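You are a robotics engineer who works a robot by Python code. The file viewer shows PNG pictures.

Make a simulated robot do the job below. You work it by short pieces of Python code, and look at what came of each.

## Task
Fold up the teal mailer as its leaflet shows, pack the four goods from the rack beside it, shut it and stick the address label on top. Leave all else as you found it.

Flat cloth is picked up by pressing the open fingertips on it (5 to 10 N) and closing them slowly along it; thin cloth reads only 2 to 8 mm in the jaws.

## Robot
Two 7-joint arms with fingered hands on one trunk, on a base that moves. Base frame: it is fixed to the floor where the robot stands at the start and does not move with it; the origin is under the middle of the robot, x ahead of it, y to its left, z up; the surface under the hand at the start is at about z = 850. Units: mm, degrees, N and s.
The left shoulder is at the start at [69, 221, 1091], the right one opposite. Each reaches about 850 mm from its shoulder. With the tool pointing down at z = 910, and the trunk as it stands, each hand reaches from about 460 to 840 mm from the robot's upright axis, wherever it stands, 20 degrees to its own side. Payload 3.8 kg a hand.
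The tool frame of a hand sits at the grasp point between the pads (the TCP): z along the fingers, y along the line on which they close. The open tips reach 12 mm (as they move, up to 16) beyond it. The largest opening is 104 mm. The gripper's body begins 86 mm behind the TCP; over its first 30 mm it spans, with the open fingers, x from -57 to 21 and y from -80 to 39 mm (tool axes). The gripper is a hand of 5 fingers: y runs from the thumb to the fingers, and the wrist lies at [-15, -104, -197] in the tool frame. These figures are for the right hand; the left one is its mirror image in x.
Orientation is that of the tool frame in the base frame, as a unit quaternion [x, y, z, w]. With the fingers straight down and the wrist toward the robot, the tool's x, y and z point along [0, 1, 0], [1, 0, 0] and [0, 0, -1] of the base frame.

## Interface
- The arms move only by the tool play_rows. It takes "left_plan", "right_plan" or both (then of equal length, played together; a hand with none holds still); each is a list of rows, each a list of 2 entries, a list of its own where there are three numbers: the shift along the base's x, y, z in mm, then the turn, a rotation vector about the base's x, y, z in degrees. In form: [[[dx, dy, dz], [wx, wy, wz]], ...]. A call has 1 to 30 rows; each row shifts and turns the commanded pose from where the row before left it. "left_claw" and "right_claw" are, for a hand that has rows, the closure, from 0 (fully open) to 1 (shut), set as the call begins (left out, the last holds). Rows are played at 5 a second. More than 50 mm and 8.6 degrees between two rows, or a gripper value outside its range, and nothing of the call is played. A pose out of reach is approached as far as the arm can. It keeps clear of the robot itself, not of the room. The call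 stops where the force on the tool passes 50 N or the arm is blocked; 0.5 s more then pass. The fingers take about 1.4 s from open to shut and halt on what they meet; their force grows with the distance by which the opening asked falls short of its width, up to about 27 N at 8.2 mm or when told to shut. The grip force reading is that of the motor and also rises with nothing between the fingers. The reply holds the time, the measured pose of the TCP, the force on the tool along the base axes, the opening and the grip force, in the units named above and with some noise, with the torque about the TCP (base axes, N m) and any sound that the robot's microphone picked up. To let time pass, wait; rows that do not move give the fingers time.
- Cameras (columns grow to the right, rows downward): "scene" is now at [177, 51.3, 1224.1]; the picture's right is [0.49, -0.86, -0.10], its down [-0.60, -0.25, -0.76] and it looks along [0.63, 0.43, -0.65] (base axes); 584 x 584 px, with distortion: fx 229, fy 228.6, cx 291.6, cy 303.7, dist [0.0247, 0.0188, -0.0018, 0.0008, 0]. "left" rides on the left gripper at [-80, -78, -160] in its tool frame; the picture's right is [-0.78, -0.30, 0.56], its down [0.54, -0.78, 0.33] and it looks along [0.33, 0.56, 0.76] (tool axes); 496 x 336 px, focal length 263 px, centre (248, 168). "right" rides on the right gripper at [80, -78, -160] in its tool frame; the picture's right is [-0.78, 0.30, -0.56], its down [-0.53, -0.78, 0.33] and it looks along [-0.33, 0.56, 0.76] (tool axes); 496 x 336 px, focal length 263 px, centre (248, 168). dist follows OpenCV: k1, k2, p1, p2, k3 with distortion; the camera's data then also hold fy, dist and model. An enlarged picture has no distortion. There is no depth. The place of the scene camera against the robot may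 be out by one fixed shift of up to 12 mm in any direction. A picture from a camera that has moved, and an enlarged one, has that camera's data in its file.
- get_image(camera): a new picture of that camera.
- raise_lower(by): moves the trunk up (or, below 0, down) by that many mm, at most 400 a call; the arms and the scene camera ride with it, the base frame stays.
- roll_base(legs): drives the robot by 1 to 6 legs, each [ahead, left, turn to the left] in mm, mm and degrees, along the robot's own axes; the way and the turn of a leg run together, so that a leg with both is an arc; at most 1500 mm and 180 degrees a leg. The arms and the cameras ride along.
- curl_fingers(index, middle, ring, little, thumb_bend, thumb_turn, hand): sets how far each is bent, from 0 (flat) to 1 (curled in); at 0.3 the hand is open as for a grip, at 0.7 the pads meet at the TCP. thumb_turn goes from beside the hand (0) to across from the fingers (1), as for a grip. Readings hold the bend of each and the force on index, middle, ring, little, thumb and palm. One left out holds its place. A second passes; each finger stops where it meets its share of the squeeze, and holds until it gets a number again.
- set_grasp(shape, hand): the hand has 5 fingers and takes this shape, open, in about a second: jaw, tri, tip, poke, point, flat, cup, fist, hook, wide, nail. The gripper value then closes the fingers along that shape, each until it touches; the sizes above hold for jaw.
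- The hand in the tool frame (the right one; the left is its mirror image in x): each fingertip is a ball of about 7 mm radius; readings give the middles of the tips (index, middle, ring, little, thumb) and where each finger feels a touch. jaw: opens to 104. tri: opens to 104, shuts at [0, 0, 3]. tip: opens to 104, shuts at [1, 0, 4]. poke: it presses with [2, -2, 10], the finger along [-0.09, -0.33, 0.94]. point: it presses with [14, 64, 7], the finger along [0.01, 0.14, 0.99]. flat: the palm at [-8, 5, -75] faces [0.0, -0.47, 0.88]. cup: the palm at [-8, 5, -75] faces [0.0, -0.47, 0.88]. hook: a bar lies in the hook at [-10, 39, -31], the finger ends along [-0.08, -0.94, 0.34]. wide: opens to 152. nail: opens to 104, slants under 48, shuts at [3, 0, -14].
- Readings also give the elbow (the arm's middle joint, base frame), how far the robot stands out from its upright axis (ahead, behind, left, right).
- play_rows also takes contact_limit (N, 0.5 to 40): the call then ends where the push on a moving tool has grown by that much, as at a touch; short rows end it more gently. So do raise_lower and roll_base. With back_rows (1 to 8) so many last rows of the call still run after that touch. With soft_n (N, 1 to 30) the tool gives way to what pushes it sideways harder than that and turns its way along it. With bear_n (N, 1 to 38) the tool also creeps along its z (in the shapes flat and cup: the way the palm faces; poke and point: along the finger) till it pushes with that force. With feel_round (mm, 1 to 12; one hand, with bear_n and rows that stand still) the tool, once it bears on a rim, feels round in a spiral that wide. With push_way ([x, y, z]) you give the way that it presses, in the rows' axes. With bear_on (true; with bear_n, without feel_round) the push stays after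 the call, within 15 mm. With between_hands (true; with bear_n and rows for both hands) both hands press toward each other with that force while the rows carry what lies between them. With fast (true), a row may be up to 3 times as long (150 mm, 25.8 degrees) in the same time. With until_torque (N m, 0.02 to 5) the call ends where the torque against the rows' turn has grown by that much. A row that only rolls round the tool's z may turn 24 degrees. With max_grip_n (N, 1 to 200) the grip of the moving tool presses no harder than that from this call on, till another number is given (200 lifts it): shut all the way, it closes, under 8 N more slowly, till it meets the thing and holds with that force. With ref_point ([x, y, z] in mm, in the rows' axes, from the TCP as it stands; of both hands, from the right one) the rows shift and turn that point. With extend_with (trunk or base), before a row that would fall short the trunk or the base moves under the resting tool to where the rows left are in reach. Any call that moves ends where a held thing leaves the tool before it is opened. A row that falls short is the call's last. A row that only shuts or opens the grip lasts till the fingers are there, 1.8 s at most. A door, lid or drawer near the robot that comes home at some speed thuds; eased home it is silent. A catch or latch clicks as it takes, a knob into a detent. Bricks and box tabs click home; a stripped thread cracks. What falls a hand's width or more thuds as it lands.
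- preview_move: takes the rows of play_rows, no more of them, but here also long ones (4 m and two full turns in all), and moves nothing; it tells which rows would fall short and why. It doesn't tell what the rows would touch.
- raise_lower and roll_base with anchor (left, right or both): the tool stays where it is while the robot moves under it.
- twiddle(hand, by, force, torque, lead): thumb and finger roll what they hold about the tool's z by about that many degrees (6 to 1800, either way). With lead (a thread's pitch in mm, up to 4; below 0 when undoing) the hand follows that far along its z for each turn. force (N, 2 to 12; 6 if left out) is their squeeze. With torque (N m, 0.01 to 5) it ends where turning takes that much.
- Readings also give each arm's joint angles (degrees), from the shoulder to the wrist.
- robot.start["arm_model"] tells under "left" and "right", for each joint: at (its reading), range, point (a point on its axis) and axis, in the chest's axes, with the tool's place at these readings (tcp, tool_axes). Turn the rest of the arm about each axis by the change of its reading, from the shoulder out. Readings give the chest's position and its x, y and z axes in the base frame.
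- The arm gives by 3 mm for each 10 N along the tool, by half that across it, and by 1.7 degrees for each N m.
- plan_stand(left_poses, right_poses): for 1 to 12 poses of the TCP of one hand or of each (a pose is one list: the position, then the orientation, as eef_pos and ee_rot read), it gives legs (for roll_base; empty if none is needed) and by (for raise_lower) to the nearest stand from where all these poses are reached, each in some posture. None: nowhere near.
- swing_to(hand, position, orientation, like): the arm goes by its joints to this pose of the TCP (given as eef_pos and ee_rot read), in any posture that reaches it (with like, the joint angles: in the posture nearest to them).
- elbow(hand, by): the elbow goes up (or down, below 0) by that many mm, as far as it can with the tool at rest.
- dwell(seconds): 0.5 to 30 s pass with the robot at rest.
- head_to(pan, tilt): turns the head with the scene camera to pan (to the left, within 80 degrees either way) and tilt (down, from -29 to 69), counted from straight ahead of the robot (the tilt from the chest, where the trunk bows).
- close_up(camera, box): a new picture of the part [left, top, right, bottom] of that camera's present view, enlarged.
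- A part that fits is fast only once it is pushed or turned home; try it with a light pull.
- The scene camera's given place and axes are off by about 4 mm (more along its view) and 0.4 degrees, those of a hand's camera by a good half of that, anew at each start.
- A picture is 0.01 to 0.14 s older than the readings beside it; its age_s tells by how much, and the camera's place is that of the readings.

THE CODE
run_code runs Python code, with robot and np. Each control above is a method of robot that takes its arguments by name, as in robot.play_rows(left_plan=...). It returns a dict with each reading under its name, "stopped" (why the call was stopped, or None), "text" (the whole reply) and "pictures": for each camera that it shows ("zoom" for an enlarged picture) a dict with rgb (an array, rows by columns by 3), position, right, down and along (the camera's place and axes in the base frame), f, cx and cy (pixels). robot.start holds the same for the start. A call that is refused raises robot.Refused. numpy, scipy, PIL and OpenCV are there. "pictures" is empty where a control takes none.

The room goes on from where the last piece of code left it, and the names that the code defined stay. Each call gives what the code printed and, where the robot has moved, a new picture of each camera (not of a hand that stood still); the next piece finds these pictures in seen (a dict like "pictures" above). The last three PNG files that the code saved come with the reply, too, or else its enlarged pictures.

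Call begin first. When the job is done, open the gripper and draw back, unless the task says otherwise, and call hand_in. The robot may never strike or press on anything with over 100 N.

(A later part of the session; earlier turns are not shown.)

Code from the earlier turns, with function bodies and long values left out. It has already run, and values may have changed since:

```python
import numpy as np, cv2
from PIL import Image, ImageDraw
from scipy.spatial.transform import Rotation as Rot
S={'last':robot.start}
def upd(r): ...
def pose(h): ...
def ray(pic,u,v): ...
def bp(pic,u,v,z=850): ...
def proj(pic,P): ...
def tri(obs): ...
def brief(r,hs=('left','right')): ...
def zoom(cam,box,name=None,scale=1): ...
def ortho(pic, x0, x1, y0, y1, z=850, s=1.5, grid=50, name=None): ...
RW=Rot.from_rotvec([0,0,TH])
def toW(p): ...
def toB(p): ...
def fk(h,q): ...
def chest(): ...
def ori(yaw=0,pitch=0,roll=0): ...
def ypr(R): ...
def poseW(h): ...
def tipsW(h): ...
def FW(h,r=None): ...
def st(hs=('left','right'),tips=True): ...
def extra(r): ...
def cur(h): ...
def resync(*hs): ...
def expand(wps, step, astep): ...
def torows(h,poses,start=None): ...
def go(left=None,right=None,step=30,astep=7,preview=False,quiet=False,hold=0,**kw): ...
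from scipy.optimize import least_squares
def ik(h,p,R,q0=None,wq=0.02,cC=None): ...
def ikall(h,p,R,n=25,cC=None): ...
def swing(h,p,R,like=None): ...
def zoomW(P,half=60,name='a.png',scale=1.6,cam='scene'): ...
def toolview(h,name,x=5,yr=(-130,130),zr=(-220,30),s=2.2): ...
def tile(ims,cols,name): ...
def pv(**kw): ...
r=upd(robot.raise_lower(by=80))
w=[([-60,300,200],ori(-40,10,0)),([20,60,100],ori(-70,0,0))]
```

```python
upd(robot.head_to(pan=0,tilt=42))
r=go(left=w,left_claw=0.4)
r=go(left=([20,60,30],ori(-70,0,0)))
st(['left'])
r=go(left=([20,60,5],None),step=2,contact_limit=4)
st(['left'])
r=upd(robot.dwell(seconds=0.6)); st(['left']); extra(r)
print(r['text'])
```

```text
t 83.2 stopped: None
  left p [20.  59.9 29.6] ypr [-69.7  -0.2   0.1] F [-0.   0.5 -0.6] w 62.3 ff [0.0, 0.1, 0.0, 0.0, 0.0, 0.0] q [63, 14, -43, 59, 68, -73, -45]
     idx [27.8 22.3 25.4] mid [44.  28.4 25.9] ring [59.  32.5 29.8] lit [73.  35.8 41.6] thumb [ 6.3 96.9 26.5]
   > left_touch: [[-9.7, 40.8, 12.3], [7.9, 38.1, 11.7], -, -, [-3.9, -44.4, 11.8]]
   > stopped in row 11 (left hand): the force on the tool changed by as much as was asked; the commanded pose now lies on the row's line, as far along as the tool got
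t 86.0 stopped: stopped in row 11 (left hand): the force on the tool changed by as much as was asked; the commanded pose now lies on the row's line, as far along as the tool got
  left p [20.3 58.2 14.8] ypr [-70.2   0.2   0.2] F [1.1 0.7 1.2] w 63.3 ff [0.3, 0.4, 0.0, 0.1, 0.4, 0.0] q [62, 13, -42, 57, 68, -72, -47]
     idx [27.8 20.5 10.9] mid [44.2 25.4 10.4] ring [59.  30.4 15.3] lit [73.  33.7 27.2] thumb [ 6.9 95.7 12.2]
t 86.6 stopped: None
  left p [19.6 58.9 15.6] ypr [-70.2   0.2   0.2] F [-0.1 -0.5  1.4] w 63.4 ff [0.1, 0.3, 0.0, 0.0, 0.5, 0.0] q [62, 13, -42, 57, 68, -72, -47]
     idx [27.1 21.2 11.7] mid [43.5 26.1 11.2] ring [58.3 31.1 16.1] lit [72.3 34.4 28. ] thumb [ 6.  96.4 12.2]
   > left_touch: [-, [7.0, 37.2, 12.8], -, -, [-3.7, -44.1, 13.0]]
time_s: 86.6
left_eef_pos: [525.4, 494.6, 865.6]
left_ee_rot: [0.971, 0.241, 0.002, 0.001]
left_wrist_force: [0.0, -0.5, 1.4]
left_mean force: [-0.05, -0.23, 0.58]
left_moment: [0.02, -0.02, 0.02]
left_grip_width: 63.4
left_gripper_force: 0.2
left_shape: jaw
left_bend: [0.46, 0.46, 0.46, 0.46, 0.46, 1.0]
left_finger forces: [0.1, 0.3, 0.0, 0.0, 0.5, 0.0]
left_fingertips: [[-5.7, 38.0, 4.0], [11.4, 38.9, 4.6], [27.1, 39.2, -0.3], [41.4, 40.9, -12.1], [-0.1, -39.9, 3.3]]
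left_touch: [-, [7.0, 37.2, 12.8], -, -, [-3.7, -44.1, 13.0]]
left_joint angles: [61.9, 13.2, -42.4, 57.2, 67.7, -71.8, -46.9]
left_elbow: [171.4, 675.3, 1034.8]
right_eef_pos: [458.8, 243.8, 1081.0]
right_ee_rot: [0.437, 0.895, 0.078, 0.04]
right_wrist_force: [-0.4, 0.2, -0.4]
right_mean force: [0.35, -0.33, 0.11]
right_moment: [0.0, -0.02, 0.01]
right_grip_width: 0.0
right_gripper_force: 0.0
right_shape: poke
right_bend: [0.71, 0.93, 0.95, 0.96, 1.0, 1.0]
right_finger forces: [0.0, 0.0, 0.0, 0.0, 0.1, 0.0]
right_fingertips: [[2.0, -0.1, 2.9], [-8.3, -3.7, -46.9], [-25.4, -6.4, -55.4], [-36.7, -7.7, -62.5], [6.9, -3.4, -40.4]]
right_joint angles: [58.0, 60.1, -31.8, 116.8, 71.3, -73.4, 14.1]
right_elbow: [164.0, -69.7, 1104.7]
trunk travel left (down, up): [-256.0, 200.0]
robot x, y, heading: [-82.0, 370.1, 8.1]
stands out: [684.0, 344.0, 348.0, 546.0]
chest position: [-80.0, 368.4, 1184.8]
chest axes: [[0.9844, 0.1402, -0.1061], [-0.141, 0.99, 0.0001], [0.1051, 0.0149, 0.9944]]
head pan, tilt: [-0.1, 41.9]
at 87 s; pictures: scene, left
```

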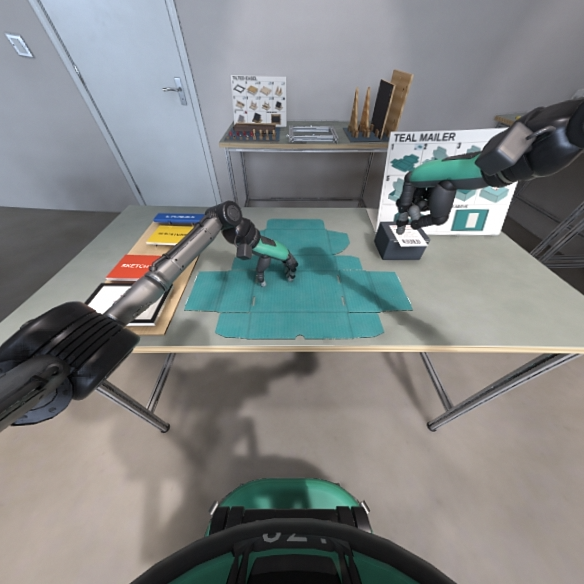

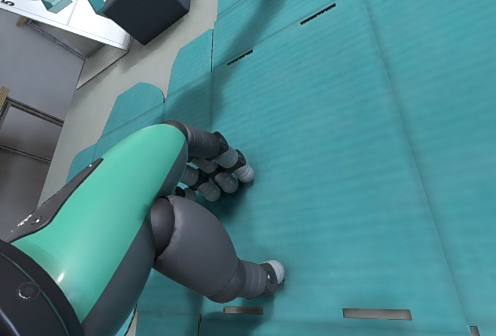

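```python
Z0=[[0,0,0],[0,0,0]]
def bear(h,n,rows=6,on=True,**kw):
    r=upd(robot.play_rows(**{h+'_plan':[Z0]*rows},bear_n=n,bear_on=on,**kw)); resync(h); extra(r); return r
r=bear('left',10); st(['left'])
upd(robot.set_grasp(shape='nail',hand='right'))
r=go(right=([-150,-70,80],ori(0,0,0)),right_claw=0.57,hold=4)
print(r['right_fingertips'],r['right_grip_width'],r['right_bend'])
r=upd(robot.curl_fingers(hand='right',index=1.0)); r=upd(robot.dwell(seconds=1.0))
print(r['right_fingertips'],r['right_bend']); st()
a=zoomW([-150,-70,80],70)
```

```text
> left_touch: [[-10.1, 42.0, 12.5], [7.4, 38.3, 11.9], -, -, [-2.8, -44.8, 11.2]]
t 87.9 stopped: None
  left p [20.1 58.8 14.9] ypr [-70.3   0.2   0.3] F [-0.5 -1.   9.6] w 62.7 ff [2.7, 1.8, 0.1, 0.0, 5.8, 0.1] q [62, 13, -42, 57, 68, -72, -47]
     idx [27.6 19.9 10.7] mid [43.4 27.  11.8] ring [58.8 31.  15.5] lit [72.7 34.2 27.4] thumb [ 7.4 95.6 12.3]
   > left_touch: [[-10.7, 41.2, 12.1], [7.6, 37.5, 12.5], -, -, [-3.9, -44.2, 11.3]]
[[0.9, 28.2, -13.9], [-7.6, -4.1, -46.6], [-24.8, -7.8, -55.3], [-36.7, -7.7, -62.5], [1.2, -29.1, -15.5]] 44.2 [0.62, 0.93, 0.95, 0.96, 0.4, 1.0]
[[4.8, -8.5, -55.4], [-7.6, -4.1, -46.6], [-24.8, -7.8, -55.3], [-36.7, -7.7, -62.5], [1.2, -29.1, -15.5]] [0.98, 0.93, 0.95, 0.96, 0.4, 1.0]
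t 93.6 stopped: None
  left p [20.4 59.2 15.3] ypr [-69.9  -0.1   0.3] F [ 1.9 -0.6 10. ] w 64.6 ff [0.8, 1.9, 0.0, 0.1, 7.5, 0.0] q [62, 13, -42, 57, 67, -72, -47]
     idx [28.3 21.1 11.4] mid [43.4 25.9 11. ] ring [59.3 31.7 15.7] lit [73.3 35.  27.5] thumb [ 6.  96.2 11.9]
  right p [-149.8  -69.9   81.1] ypr [ 0.1 -0.1  0.1] F [0.3 0.4 0.6] w 31.1 ff [0.0, 0.1, 0.1, 0.1, 0.1, 0.0] q [51, 40, -54, 128, 29, -96, 63]
     idx [-158.3  -65.2  136.5] mid [-153.8  -77.6  127.7] ring [-157.5  -94.8  136.4] lit [-157.4 -106.7  143.6] thumb [-178.9  -68.8   96.6]
at 94 s; pictures: scene, right, a.png
```

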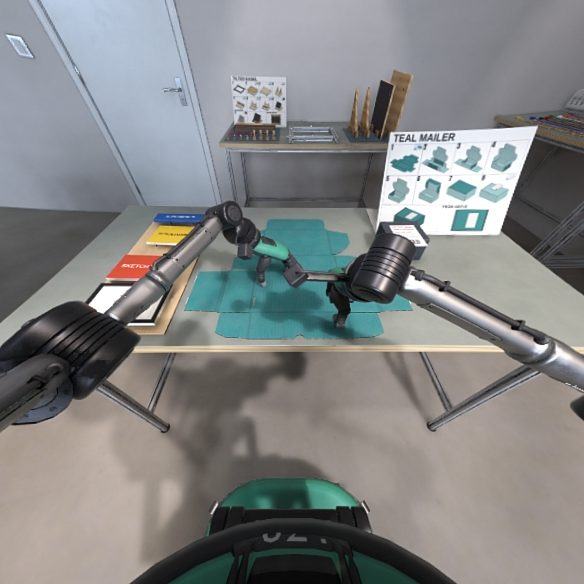

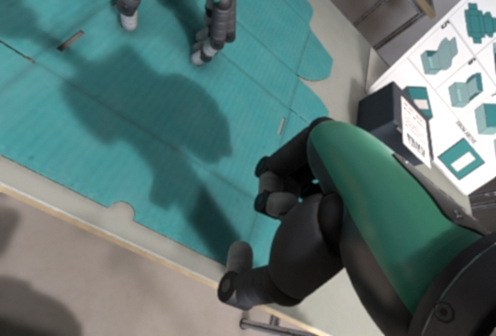

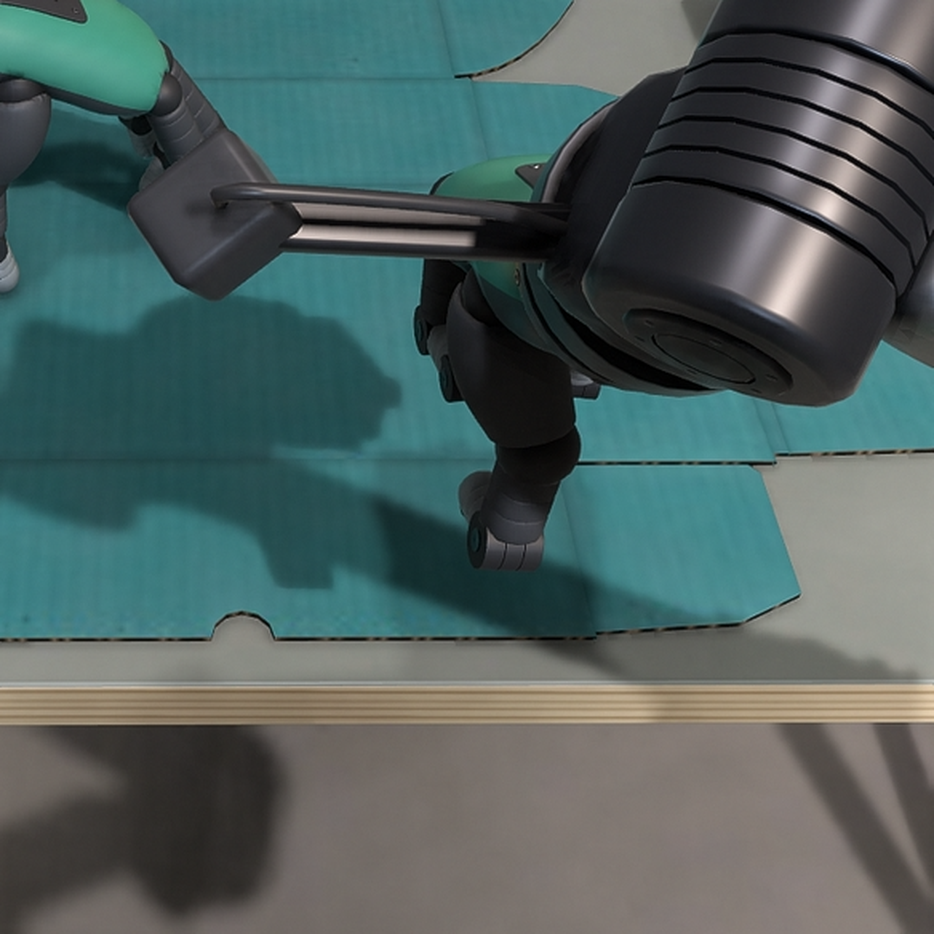

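```python
import re
def touches(h,r=None):
    r=r or S['last']; out={}
    for l in r['text'].split('\n'):
        if l.startswith(h+'_touch'):
            s=l.split(':',1)[1].strip().replace('-,','None,').replace('-]','None]')
            T=eval(s); p,R=poseW(h)
            for n,t in zip(['idx','mid','ring','lit','thumb','palm'],T):
                if t is not None: out[n]=(p+R.apply(t)).round(1).tolist()
    return out
def extra(r):
    skip=('time_s','left_','right_','trunk travel','robot x','stands out','chest ','head pan','right joints allow','left joints allow')
    for l in r['text'].split('\n'):
        if not l.startswith(skip): print('   >',l[:260])
def st(hs=('left','right'),tips=True):
    if isinstance(hs,str): hs=[hs]
    r=S['last']; print('t',r['time_s'],'STOP' if r.get('stopped') else '')
    for h in hs:
        p,R=poseW(h)
        print(' ',h,'p',p,'ypr',ypr(R),'F',FW(h),'w',r[h+'_grip_width'],'ff',r[h+'_finger forces'],'q',np.round(r[h+'_joint angles']).astype(int).tolist())
        if tips: T=tipsW(h); print('     idx',T[0],'mid',T[1],'ring',T[2],'lit',T[3],'thumb',T[4],'touch',touches(h))
TN=np.array([1.2,-29.1,-15.5])
r=go(right=([-173,-60,20],ori(0,0,0),TN))
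r=go(right=([-173,-60,3],None,TN),step=1.5,contact_limit=2.5); st('right')
r=bear('right',3,rows=4,on=False); st('right')
a=zoom('right',[180,200,330,302],'a.png',1.6)
```

```text
> stopped in row 10 (right hand): the force on the tool changed by as much as was asked; the commanded pose now lies on the row's line, as far along as the tool got
t 97.1 STOP
  right p [-142.9  -61.5   -7.5] ypr [ 0.1 -0.1  0.1] F [-0.4  1.   0.7] w 34.6 ff [0.0, 0.1, 0.1, 0.0, 1.3, 0.0] q [44, 40, -62, 120, 19, -85, 66]
     idx [-148.5  -56.2   50.8] mid [-146.9  -69.2   39.1] ring [-150.6  -86.4   47.8] lit [-150.4  -98.3   55. ] thumb [-171.9  -60.4    8. ] touch {'thumb': [-168.0, -63.0, -0.3]}
t 98.2 
  right p [-143.1  -61.5   -7.7] ypr [ 0.1 -0.2  0. ] F [-1.2  0.5  2.5] w 34.4 ff [0.0, 0.0, 0.0, 0.1, 2.2, 0.0] q [44, 40, -62, 120, 19, -85, 65]
     idx [-148.6  -56.1   50.6] mid [-147.   -69.1   38.9] ring [-150.7  -86.3   47.6] lit [-150.5  -98.2   54.8] thumb [-172.1  -60.3    7.9] touch {'thumb': [-166.8, -63.6, -0.9]}
at 98 s; pictures: scene, right, left, a.png
```

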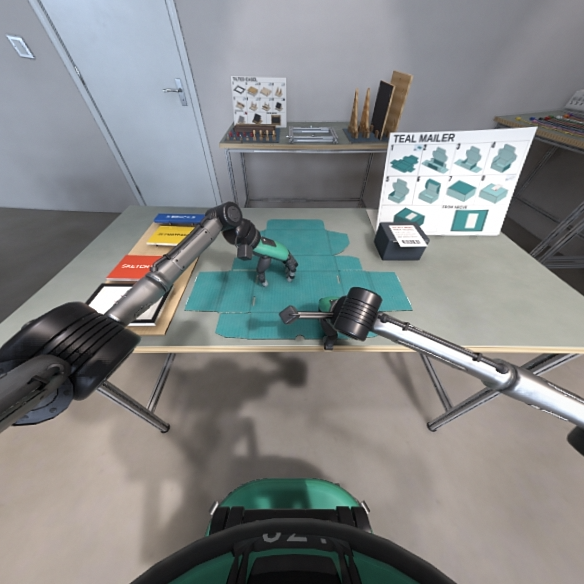

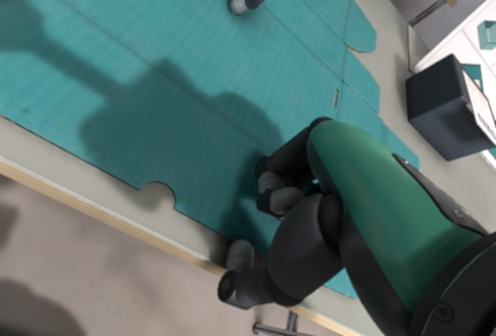

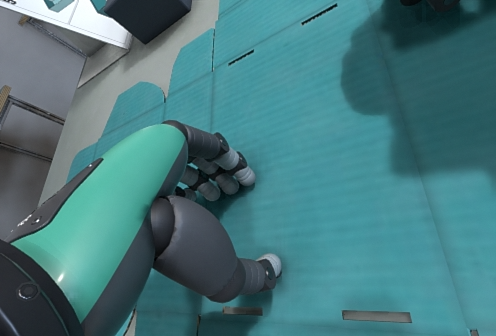

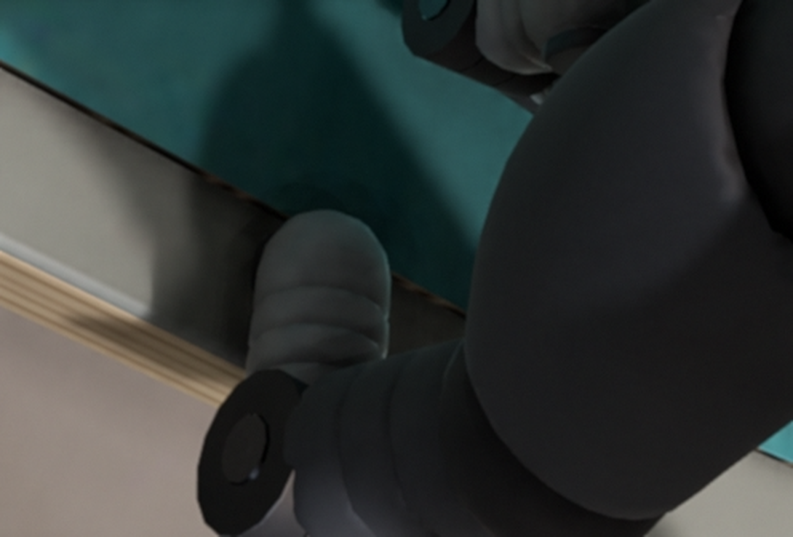

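```python
def rel(h,d,n=1,**kw):
    r=upd(robot.play_rows(**{h+'_plan':[[RW.apply(np.array(d,float)/n).tolist(),[0,0,0]]]*n},**kw)); resync(h); extra(r); return r
for i in range(6):
    r=rel('right',[2,0,0],2,bear_n=3)
    print(tipsW('right')[4],FW('right'),r['right_finger forces'][4],touches('right'),'L',FW('left'),poseW('left')[0])
    if FW('right')[0]<-6: break
a=zoom('right',[130,170,330,306],'a.png',1.6)
```

```text
[-172.3  -60.1    7.1] [-2.3  0.2  4.5] 5.2 {'thumb': [-167.8, -63.6, -2.1]} L [ 1.7 -0.3  9. ] [19.8 59.  14.9]
[-172.6  -61.     7.9] [-3.2 -0.3  3.6] 5.1 {'thumb': [-167.9, -62.9, 0.8]} L [0.2 0.2 8.5] [19.7 59.1 14.9]
[-170.7  -60.2    9.1] [-5.4 -0.5  5.6] 8.6 {'thumb': [-166.6, -60.7, 2.0]} L [ 0.9 -0.2  8. ] [19.8 59.  14.9]
[-170.6  -61.5    9. ] [-4.9 -0.4  3. ] 6.5 {'thumb': [-166.5, -62.8, 3.1]} L [ 0.3  0.8 12.7] [20.1 58.8 14.8]
[-167.6  -61.8    8.8] [-6.3 -0.9  4. ] 8.1 {'thumb': [-163.0, -64.2, 2.2]} L [ 1.5  0.7 10.9] [20.3 58.8 14.8]
at 102 s; pictures: scene, right, a.png
```

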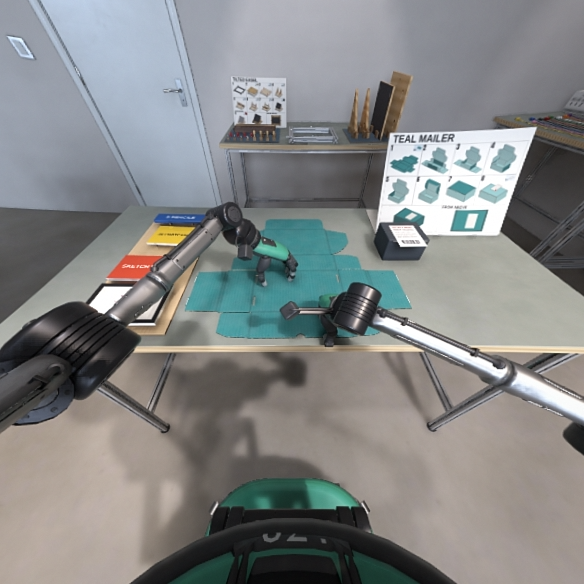

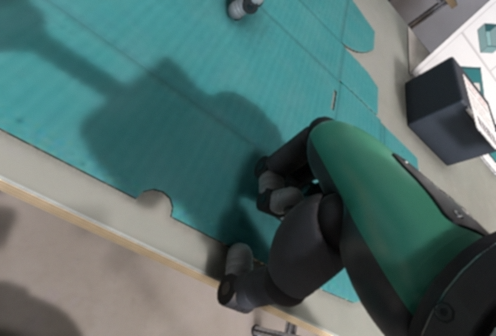

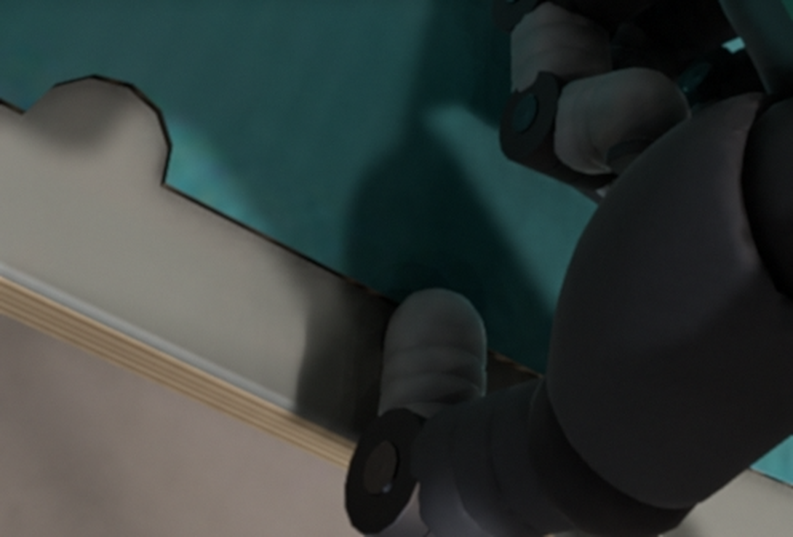

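```python
for i in range(4):
    r=rel('right',[0.5,0,3],2)
    print(tipsW('right')[4],FW('right'),r['right_finger forces'][4],touches('right'),'L',FW('left'))
a=zoom('right',[130,170,330,306],'a.png',1.6)
b=zoomW([-150,-60,0],50,'b.png')
```

```text
[-167.4  -62.2    9.2] [-3.7 -0.8 -0.2] 3.8 {'thumb': [-163.2, -65.3, 1.4]} L [ 1.1 -0.3 10.1]
[-165.9  -61.5   10.6] [-3.7 -1.8 -0.4] 3.8 {'thumb': [-161.5, -65.3, 2.6]} L [ 1.6  1.  10. ]
[-165.   -62.6   14.2] [-2.9 -0.1 -1. ] 3.0 {'thumb': [-161.0, -65.9, 6.8]} L [ 2.6  0.  11.4]
[-162.6  -62.2   20. ] [-0.1  0.3  0.1] 0.1 {} L [ 0.9 -0.2 10. ]
at 105 s; pictures: scene, right, a.png, b.png
```

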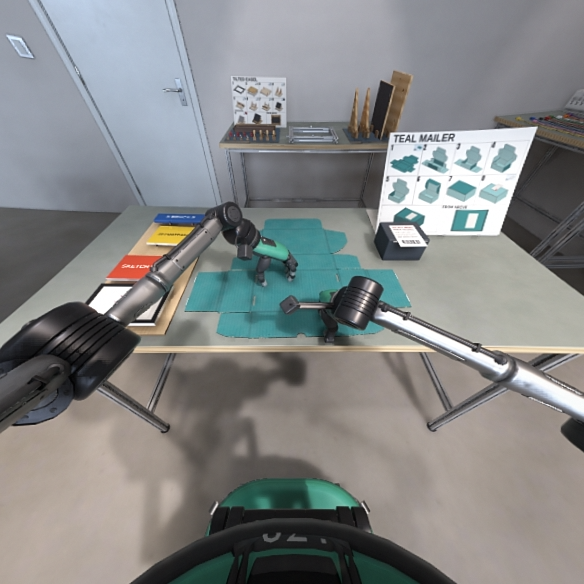

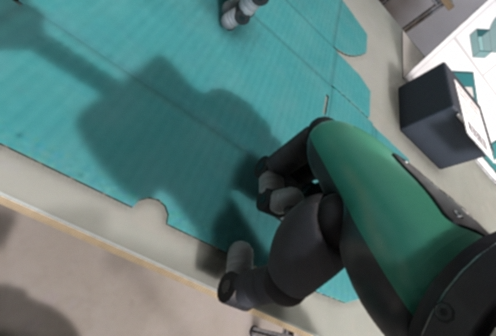

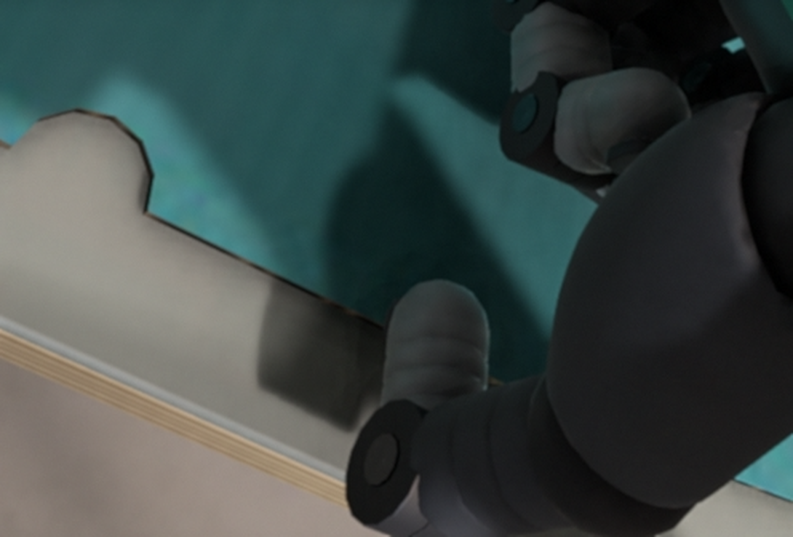

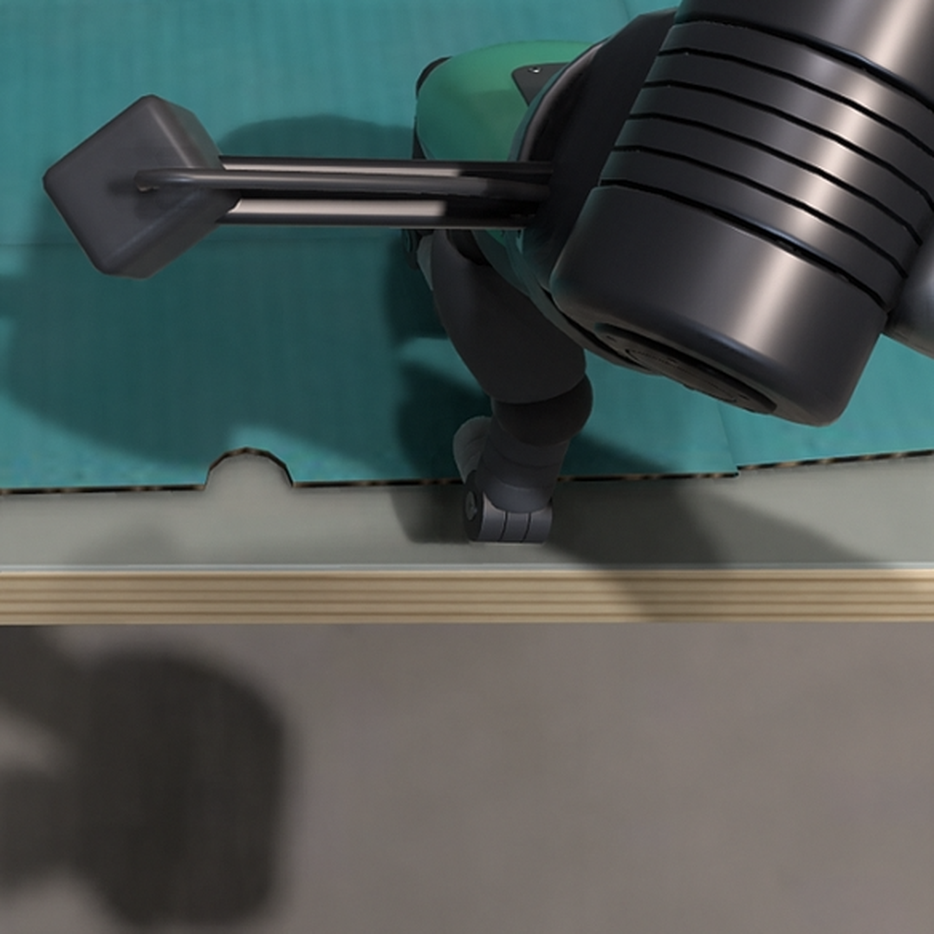

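```python
def T4(R=None,t=(0,0,0)):
    M=np.eye(4); M[:3,3]=t
    if R is not None: M[:3,:3]=R
    return M
def Rz(a): return Rot.from_euler('z',a,degrees=True).as_matrix()
def Ry(a): return Rot.from_euler('y',a,degrees=True).as_matrix()
def hinge(x,y,dirdeg,ang): return T4(Rz(dirdeg),(x,y,0))@T4(Ry(-ang))
BOX=dict(x=0,y=0,th=0,F=0,B=0,FL=0,FR=0,BL=0,BR=0,L=0,R=0,L1=0,R1=0,L2=0,R2=0,lid=0,DL=0,DR=0,tuck=0,tilt=0)
def rect(l,w): return [(0,-w),(l,-w),(l,w),(0,w)]
def panels(b):
    M=T4(Rz(b['th']),(b['x'],b['y'],1.5))@T4(Ry(-b.get('tilt',0))); Pn={}
    Pn['base']=(M,[(-82,-125),(82,-125),(82,125),(-82,125)])
    for k,(x0,x1) in enumerate([(-60,-27),(27,60)]):
        for sg in(1,-1): Pn['slot%d%d'%(k,sg)]=(M,[(x0,sg*114),(x1,sg*114),(x1,sg*119),(x0,sg*119)])
    MF=M@hinge(-82,0,180,b['F']); MB=M@hinge(82,0,0,b['B'])
    Pn['F']=(MF,[(0,-124),(80.5,-124),(80.5,-11),(71,-7),(69,0),(71,7),(80.5,11),(80.5,124),(0,124)]); Pn['B']=(MB,rect(80.5,124))
    ear=[(0,3),(76,3),(77,62),(53,75),(0,79)]
    Pn['FL']=(MF@hinge(0,-124,-90,b['FL']),[(e,s) for e,s in ear]); Pn['FR']=(MF@hinge(0,124,90,b['FR']),[(e,-s) for e,s in ear])
    Pn['BL']=(MB@hinge(0,124,90,b['BL']),[(e,-s) for e,s in ear]); Pn['BR']=(MB@hinge(0,-124,-90,b['BR']),[(e,s) for e,s in ear])
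    for k,sg in(('L',1),('R',-1)):
        M0=M@hinge(0,sg*125,sg*90,b[k]); M1=M0@hinge(83,0,0,b[k+'1']); M2=M1@hinge(8.5,0,0,b[k+'2'])
        Pn[k]=(M0,rect(83,82.5)); Pn[k+'1']=(M1,rect(8.5,78))
        Pn[k+'2']=(M2,[(0,-76.5),(77,-76.5),(77,-59),(80,-58),(80,-29),(77,-28),(77,28),(80,29),(80,58),(77,59),(77,76.5),(0,76.5)])
    ML=MB@hinge(80.5,0,0,b['lid']); Pn['lid']=(ML,rect(159,115.5))
    df=[(0,2),(22,8),(45,27),(71,68),(71,127),(0,152)]
    Pn['DL']=(ML@hinge(0,115.5,90,b['DL']),[(e,-s) for e,s in df]); Pn['DR']=(ML@hinge(0,-115.5,-90,b['DR']),[(e,s) for e,s in df])
    Pn['tuck']=(ML@hinge(159,0,0,b['tuck']),[(0,-111),(58,-109),(70,-103),(75,-92),(75,92),(70,103),(58,109),(0,111)])
    return Pn
def ppt(name,a,bb,c=0,b=None):
    M=panels(b or BOX)[name][0]; return (M@np.array([a,bb,c,1.]))[:3]
def overlay(pic,name,b=None,scale=1.6,only=None,pts=None):
    im=Image.fromarray(pic['rgb']); im=im.resize((int(im.width*scale),int(im.height*scale)),Image.LANCZOS); d=ImageDraw.Draw(im,'RGBA')
    for k,(M,poly) in panels(b or BOX).items():
        if only and k not in only: continue
        Q=np.array([(M@np.array([x,y,1.5,1.]))[:3] for x,y in poly+poly[:1]])
        Q=np.concatenate([np.linspace(Q[i],Q[i+1],6) for i in range(len(Q)-1)])
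        uv=proj(pic,toB(Q))*scale; d.line([tuple(x) for x in uv],fill=(255,40,40,170),width=1)
    for q in (pts if pts is not None else []):
        u,v=proj(pic,toB(q))[0]*scale; d.ellipse([u-3,v-3,u+3,v+3],fill=(255,255,0))
    if name: im.save(name)
    return im
def fit(obs,keys,b=None,verbose=True):
    # obs: list of (pic,scale,[(panel,a,b,c,u,v),...])
    b=dict(b or BOX)
    def f(x):
        bb=dict(b); bb.update(zip(keys,x)); Pn=panels(bb); out=[]
        for pic,s,L in obs:
            for n,a,b2,c,u,v in L:
                out+=list(proj(pic,toB((Pn[n][0]@np.array([a,b2,c,1.]))[:3]))[0]*s-[u,v])
        return np.array(out)
    s=least_squares(f,[b[k]+0.01 for k in keys]); b.update(zip(keys,s.x))
    if verbose: print({k:round(float(b[k]),1) for k in keys},'res px',np.round(s.fun,0))
    return b
r=go(right=([-140,-160,100],ori(30,0,0)))
upd(robot.set_grasp(shape='jaw',hand='right'))
a=zoomW([40,0,0],130,None); overlay(a,'a.png',scale=1.8)
```

```text
at 108 s; pictures: scene, right, a.png
```

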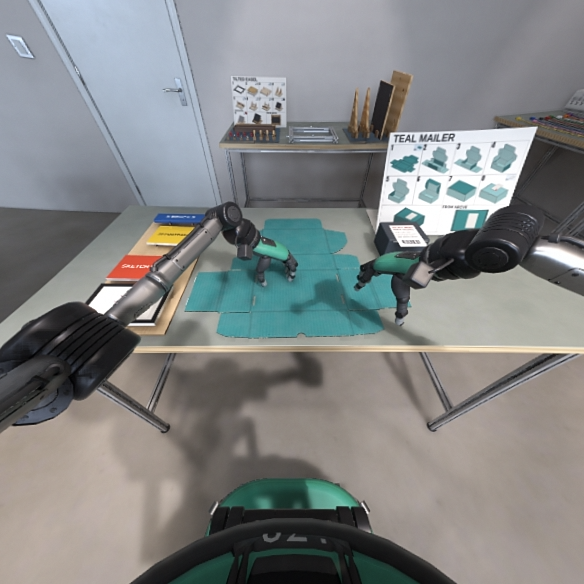

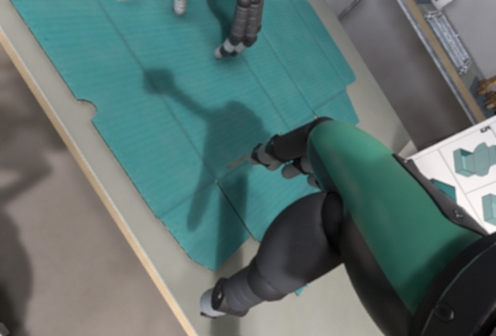

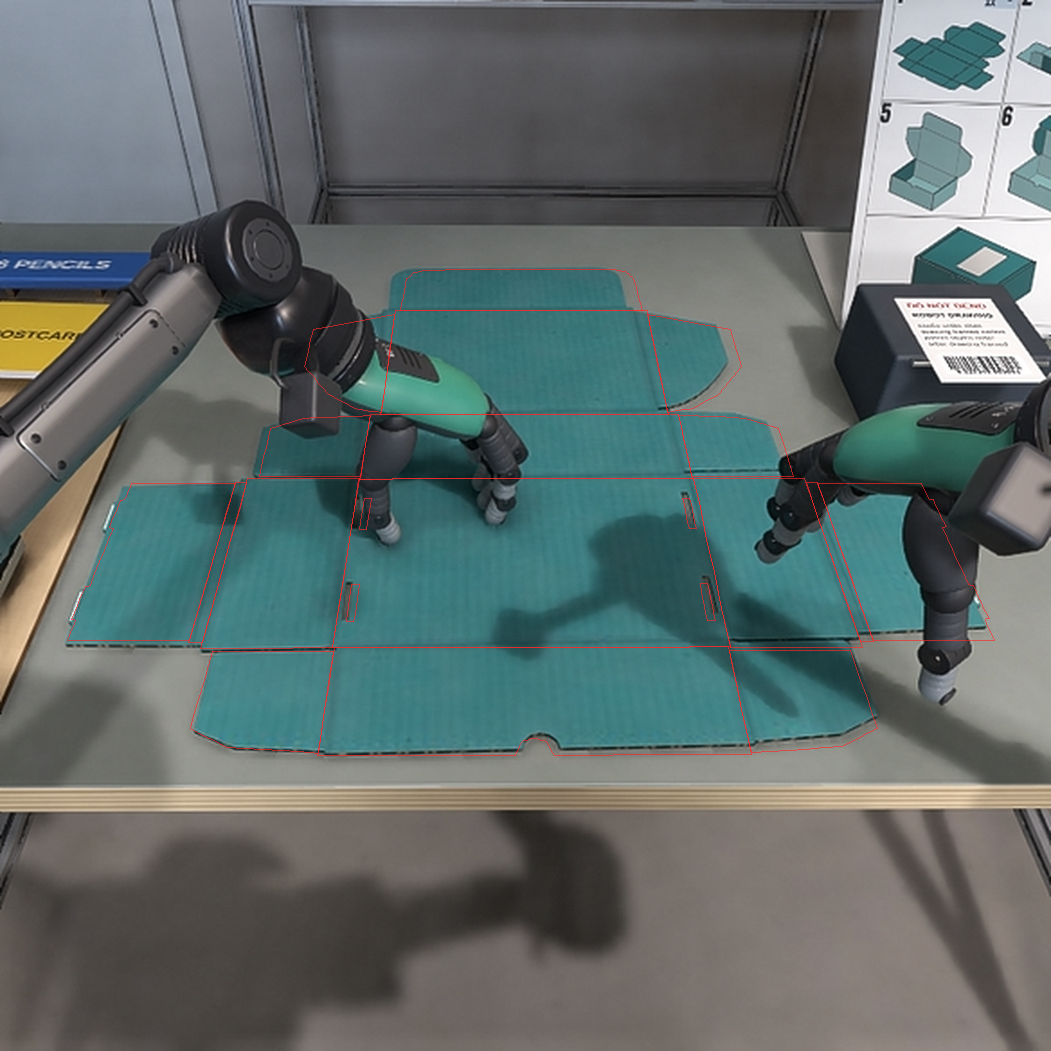

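```python
BOX=fit([(a,1.8,[('L2',77,76.5,1.5,67,644),('base',-82,125,1.5,336,647),('base',-82,-125,1.5,729,639),('F',80.5,124,1.5,749,746),('F',80.5,-124,1.5,322,750),('L2',77,-76.5,1.5,123,487),('lid',159,-115.5,1.5,636,309)])],['x','y','th'])
r=go(right=([0,-150,30],ori(50,0,0)),right_claw=0.4)
r=go(right=([0,-150,8],None),step=2,contact_limit=3); st('right')
def both_rows(dl,dr,n,wl=(0,0,0),wr=(0,0,0)):
    return dict(left_plan=[[RW.apply(np.array(dl,float)/n).tolist(),RW.apply(np.array(wl,float)/n).tolist()]]*n,right_plan=[[RW.apply(np.array(dr,float)/n).tolist(),RW.apply(np.array(wr,float)/n).tolist()]]*n)
r=upd(robot.play_rows(**both_rows([0,0,0],[0,0,0],5),bear_n=5)); resync(); st()
r=upd(robot.play_rows(**both_rows([-61,0,0],[-66,0,0],16),bear_n=5)); resync(); extra(r); st()
a=zoomW([-20,0,0],140,None)
BOX.update(x=-60,y=1,th=0); overlay(a,'a.png',scale=1.8)
```

```text
{'x': 4.1, 'y': 2.0, 'th': 1.3} res px [-1. -0. -3. -1. -1. -0.  3. -1. -1.  3.  3. -1.  0. -2.]
   > stopped in row 10 (right hand): the force on the tool changed by as much as was asked; the commanded pose now lies on the row's line, as far along as the tool got
t 112.9 STOP
  right p [   0.8 -149.2   15.7] ypr [49.8  0.1  0.1] F [ 0.4 -0.9 -0.3] w 63.4 ff [0.1, 0.3, 0.1, 0.0, 0.0, 0.0] q [58, 40, -52, 78, 75, -61, -26]
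     idx [  21.3 -115.8   11.9] mid [  34.4 -126.4   12.3] ring [  46.5 -137.    16. ] lit [  56.  -147.1   26.6] thumb [ -24.6 -179.9   12.4] touch {'mid': [32.8, -125.4, 3.8]}
t 114.0 
  left p [20.  59.1 14.9] ypr [-69.8   0.3   0.1] F [2.3 0.6 6. ] w 59.3 ff [1.2, 1.5, 0.0, 0.1, 2.2, 0.0] q [62, 13, -42, 57, 67, -72, -47]
     idx [28.  20.9 11.9] mid [43.7 26.7 11.1] ring [59.  31.7 15.4] lit [73.  35.1 27.2] thumb [ 8.1 93.8 11.8] touch {'idx': [25.3, 17.9, 3.8], 'mid': [40.6, 26.9, 3.2], 'thumb': [3.3, 96.9, 3.9]}
  right p [   1.2 -148.8   15.3] ypr [49.9  0.2  0.1] F [-0.2  0.5  3.9] w 62.4 ff [0.2, 2.1, 0.1, 0.1, 2.5, 0.0] q [58, 40, -52, 78, 75, -61, -26]
     idx [  22.3 -115.4   11.6] mid [  34.4 -126.3   11.7] ring [  46.9 -136.6   15.7] lit [  56.3 -146.6   26.4] thumb [ -24.  -178.1   12.4] touch {'idx': [20.0, -111.5, 3.8], 'mid': [32.3, -125.8, 3.3], 'thumb': [-30.3, -179.8, 3.9]}
t 117.7 
  left p [-40.2  60.4  14.1] ypr [-69.7   0.3   0.2] F [ 1.5 -0.1  6.4] w 59.9 ff [1.2, 2.0, 0.0, 0.0, 2.9, 0.0] q [52, 22, -42, 80, 65, -73, -36]
     idx [-32.2  22.2  11.1] mid [-16.5  28.   10.3] ring [-1.2 33.  14.7] lit [12.7 36.4 26.5] thumb [-51.8  97.   10.8] touch {'idx': [-33.6, 18.8, 2.0], 'mid': [-20.1, 28.1, 1.8], 'thumb': [-56.8, 99.0, 2.5]}
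  right p [ -62.7 -149.7   14.7] ypr [49.8  0.3 -0. ] F [1.5 0.5 4.1] w 61.8 ff [0.0, 3.5, 0.0, 0.1, 1.5, 0.0] q [50, 50, -50, 97, 73, -58, -16]
     idx [ -43.7 -116.8   11.1] mid [ -27.8 -127.2   11.1] ring [ -17.  -137.5   15.2] lit [  -9.6 -150.8   25.2] thumb [ -87.9 -178.9   11.7] touch {'mid': [-31.0, -125.5, 2.8], 'thumb': [-93.0, -179.1, 3.8]}
at 118 s; pictures: scene, right, left, a.png
```

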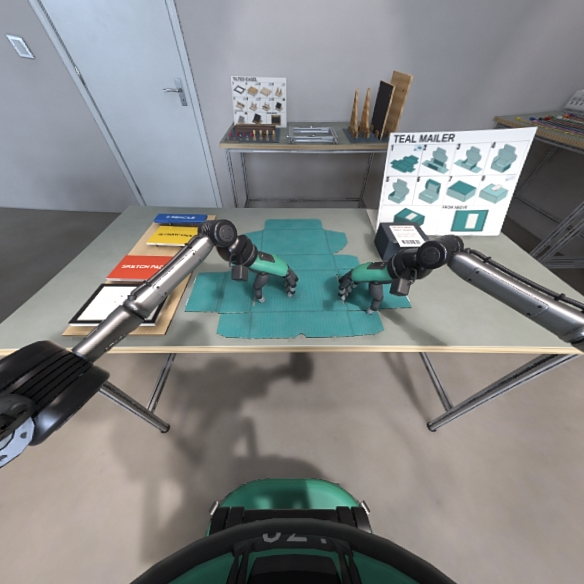

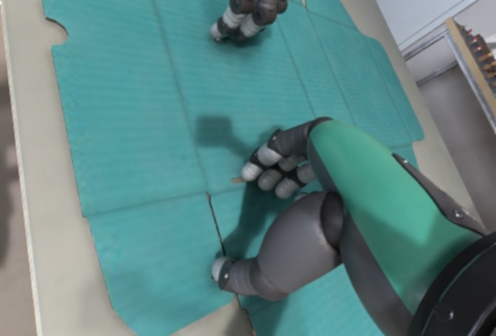

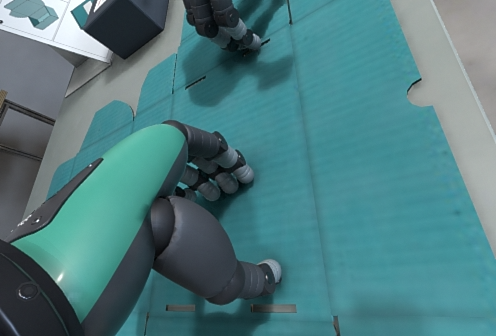

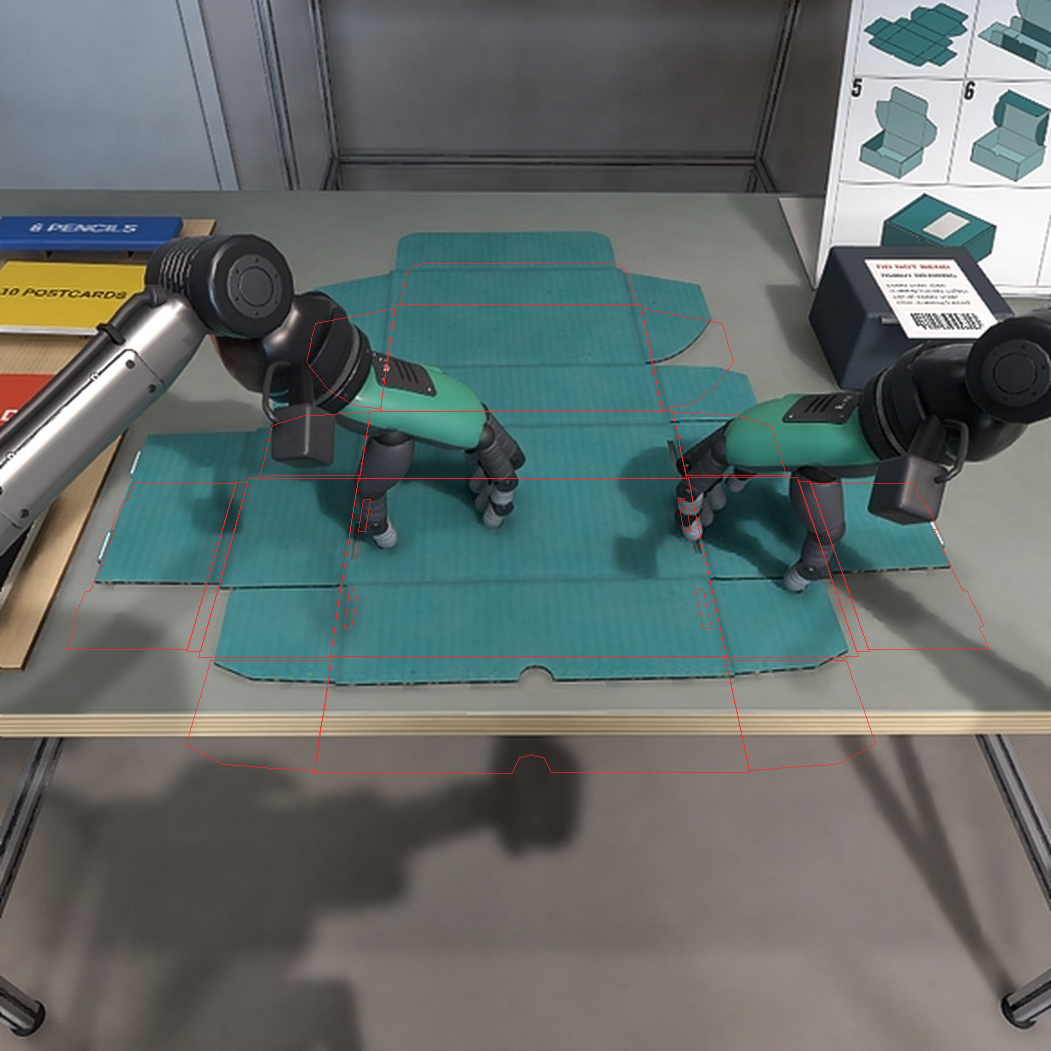

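```python
BOX.update(x=4,y=2,th=1.3)
r=go(left=([20,10,45],ori(-80,0,0)),right=([-60,-200,90],ori(40,0,0)))
upd(robot.set_grasp(shape='wide',hand='left')); upd(robot.set_grasp(shape='flat',hand='right')); r=upd(robot.dwell(seconds=0.6))
print(r['left_fingertips'],r['left_grip_width']); st()
r=go(left=([20,10,12],None))
r=go(left=([20,10,-12],None),step=2,contact_limit=3); st('left')
r=bear('left',7,on=False); st('left')
r=rel('left',[-20,0,0],6,bear_n=7); st('left')
a=zoomW([-20,0,0],140,None)
BOX.update(x=-16); overlay(a,'a.png',scale=1.8)
```

```text
[[-6.2, 83.3, -14.0], [11.2, 83.0, -13.0], [27.6, 82.4, -16.6], [45.5, 76.9, -35.9], [-0.1, -83.6, -15.4]] 151.6
t 121.6 
  left p [18.7  9.4 42.3] ypr [-80.1  -0.1  -0.2] F [-0.5  0.1 -0.5] w 151.6 ff [0.0, 0.0, 0.1, 0.1, 0.0, 0.0] q [69, 4, -43, 46, 70, -76, -55]
     idx [ 27.  -73.7  56.1] mid [ 44.1 -70.4  55. ] ring [ 60.1 -67.   58.6] lit [ 76.9 -58.6  77.8] thumb [ 4.2 91.7 57.9] touch {}
  right p [ -62.5 -200.4   86.8] ypr [39.9 -0.4  0.2] F [-0.   0.4  0.2] w 96.1 ff [0.0, 0.1, 0.0, 0.1, 0.1, 0.1] q [54, 58, -45, 102, 75, -65, -6]
     idx [   3.5 -129.4  111.5] mid [  25.1 -140.4  104.7] ring [  33.6 -163.9  109.7] lit [  28.5 -194.3  117.9] thumb [ -44.3 -132.9  133.7] touch {}
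   > stopped in row 9 (left hand): the force on the tool changed by as much as was asked; the commanded pose now lies on the row's line, as far along as the tool got
t 124.7 STOP
  left p [18.7 10.  -1.4] ypr [-80.1  -0.   -0.2] F [-0.  -0.1  0.7] w 151.7 ff [0.0, 0.7, 0.0, 0.1, 0.0, 0.1] q [67, 2, -43, 40, 70, -72, -61]
     idx [ 26.6 -73.1  12.4] mid [ 44.2 -69.8  11.5] ring [ 60.2 -66.4  15. ] lit [ 77.  -57.9  34.3] thumb [ 4.3 92.3 14.1] touch {'mid': [44.5, -74.0, 5.1]}
t 126.3 
  left p [18.6  9.4 -4.4] ypr [-80.1   0.7   0.1] F [-0.9  2.   6.1] w 151.8 ff [0.0, 5.9, 0.1, 0.1, 0.8, 0.0] q [67, 2, -43, 40, 70, -71, -61]
     idx [ 26.3 -73.5  10.4] mid [ 44.3 -71.1  10.1] ring [ 59.9 -66.8  13.3] lit [ 76.4 -58.   34.5] thumb [ 4.8 92.5 10. ] touch {'mid': [43.9, -75.9, 3.3], 'thumb': [4.6, 92.7, 3.7]}
t 128.0 
  left p [ 1.7  7.9 -4.4] ypr [-79.8   0.5   0. ] F [ 3.1 -0.7  7.5] w 151.6 ff [0.1, 5.2, 0.1, 0.0, 1.8, 0.1] q [62, 6, -44, 51, 68, -72, -56]
     idx [  9.8 -75.1  10.1] mid [ 27.5 -72.9  10.2] ring [ 43.4 -68.2  12.9] lit [ 59.9 -59.5  34.1] thumb [-13.7  91.3   9.9] touch {'mid': [25.7, -77.3, 3.6], 'thumb': [-13.0, 90.5, 3.7]}
at 128 s; pictures: scene, right, left, a.png
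```

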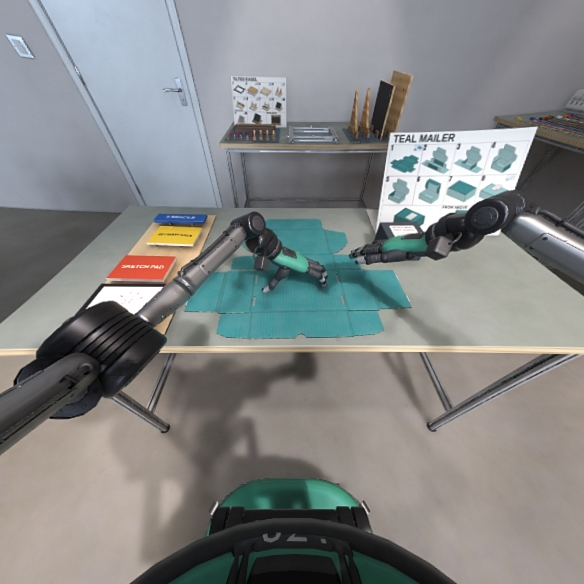

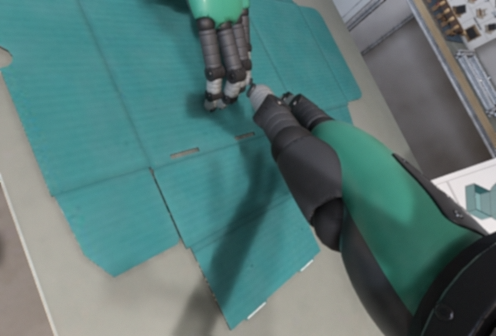

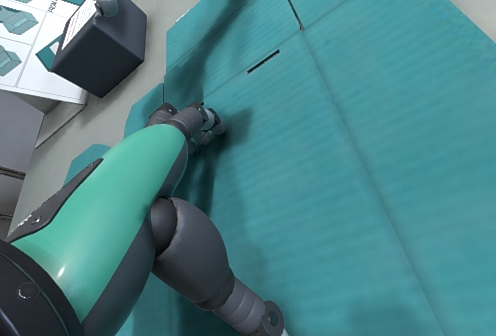

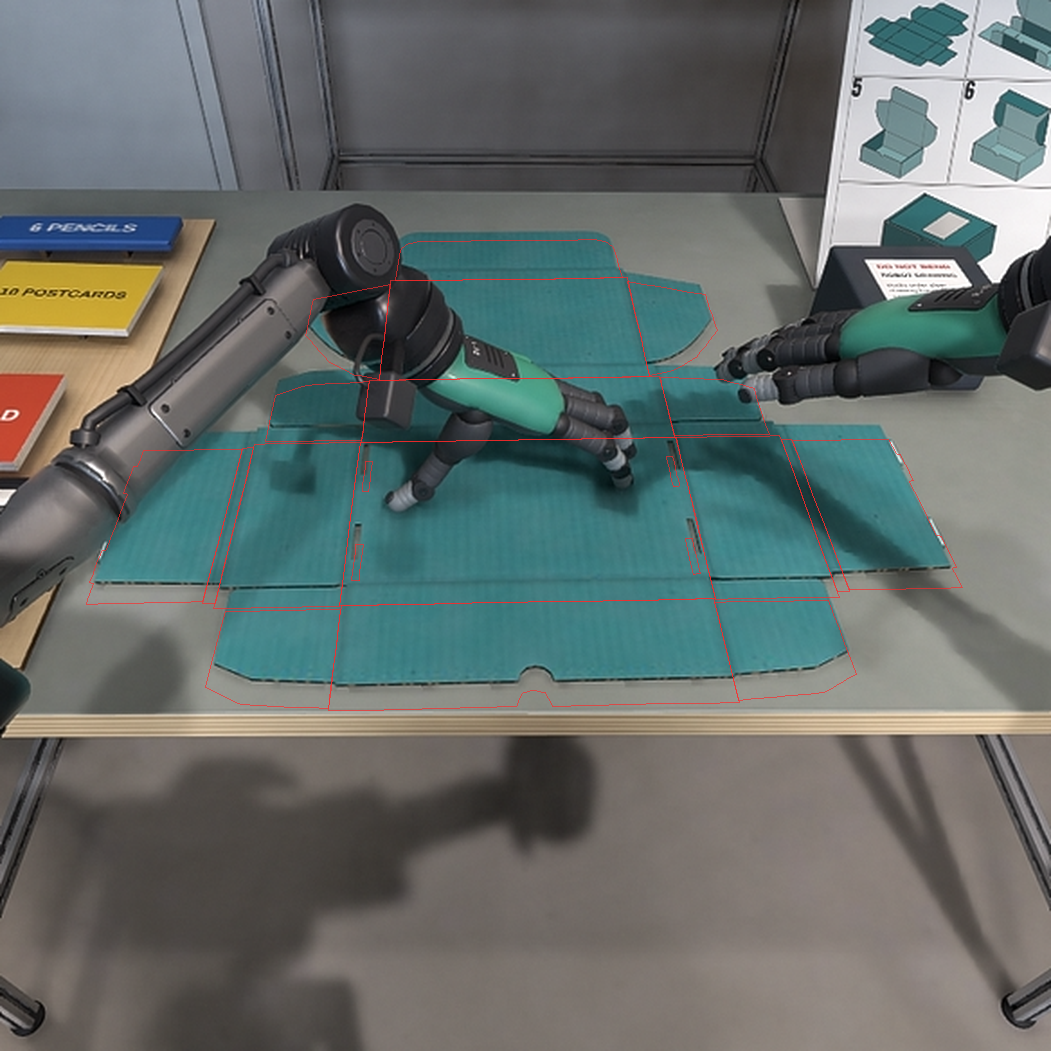

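```python
BOX.update(x=4)
r=go(left=[([0,10,60],None),([-40,200,120],ori(-20,10,0))],right=[([-80,-200,110],None),([-40,-360,170],ori(0,0,0))])
upd(robot.set_grasp(shape='point',hand='left')); upd(robot.set_grasp(shape='point',hand='right'))
a=zoomW([170,-330,60],36,'a.png',1.6)
pr=robot.get_image(camera='right')['pictures']['right']
print(proj(pr,toB([170,-330,60])))
b=zoomW([170,-330,60],110,'b.png',2,cam='right')
```

```text
[[232.8  92.5]]
at 134 s; pictures: scene, right, left, a.png, b.png
```

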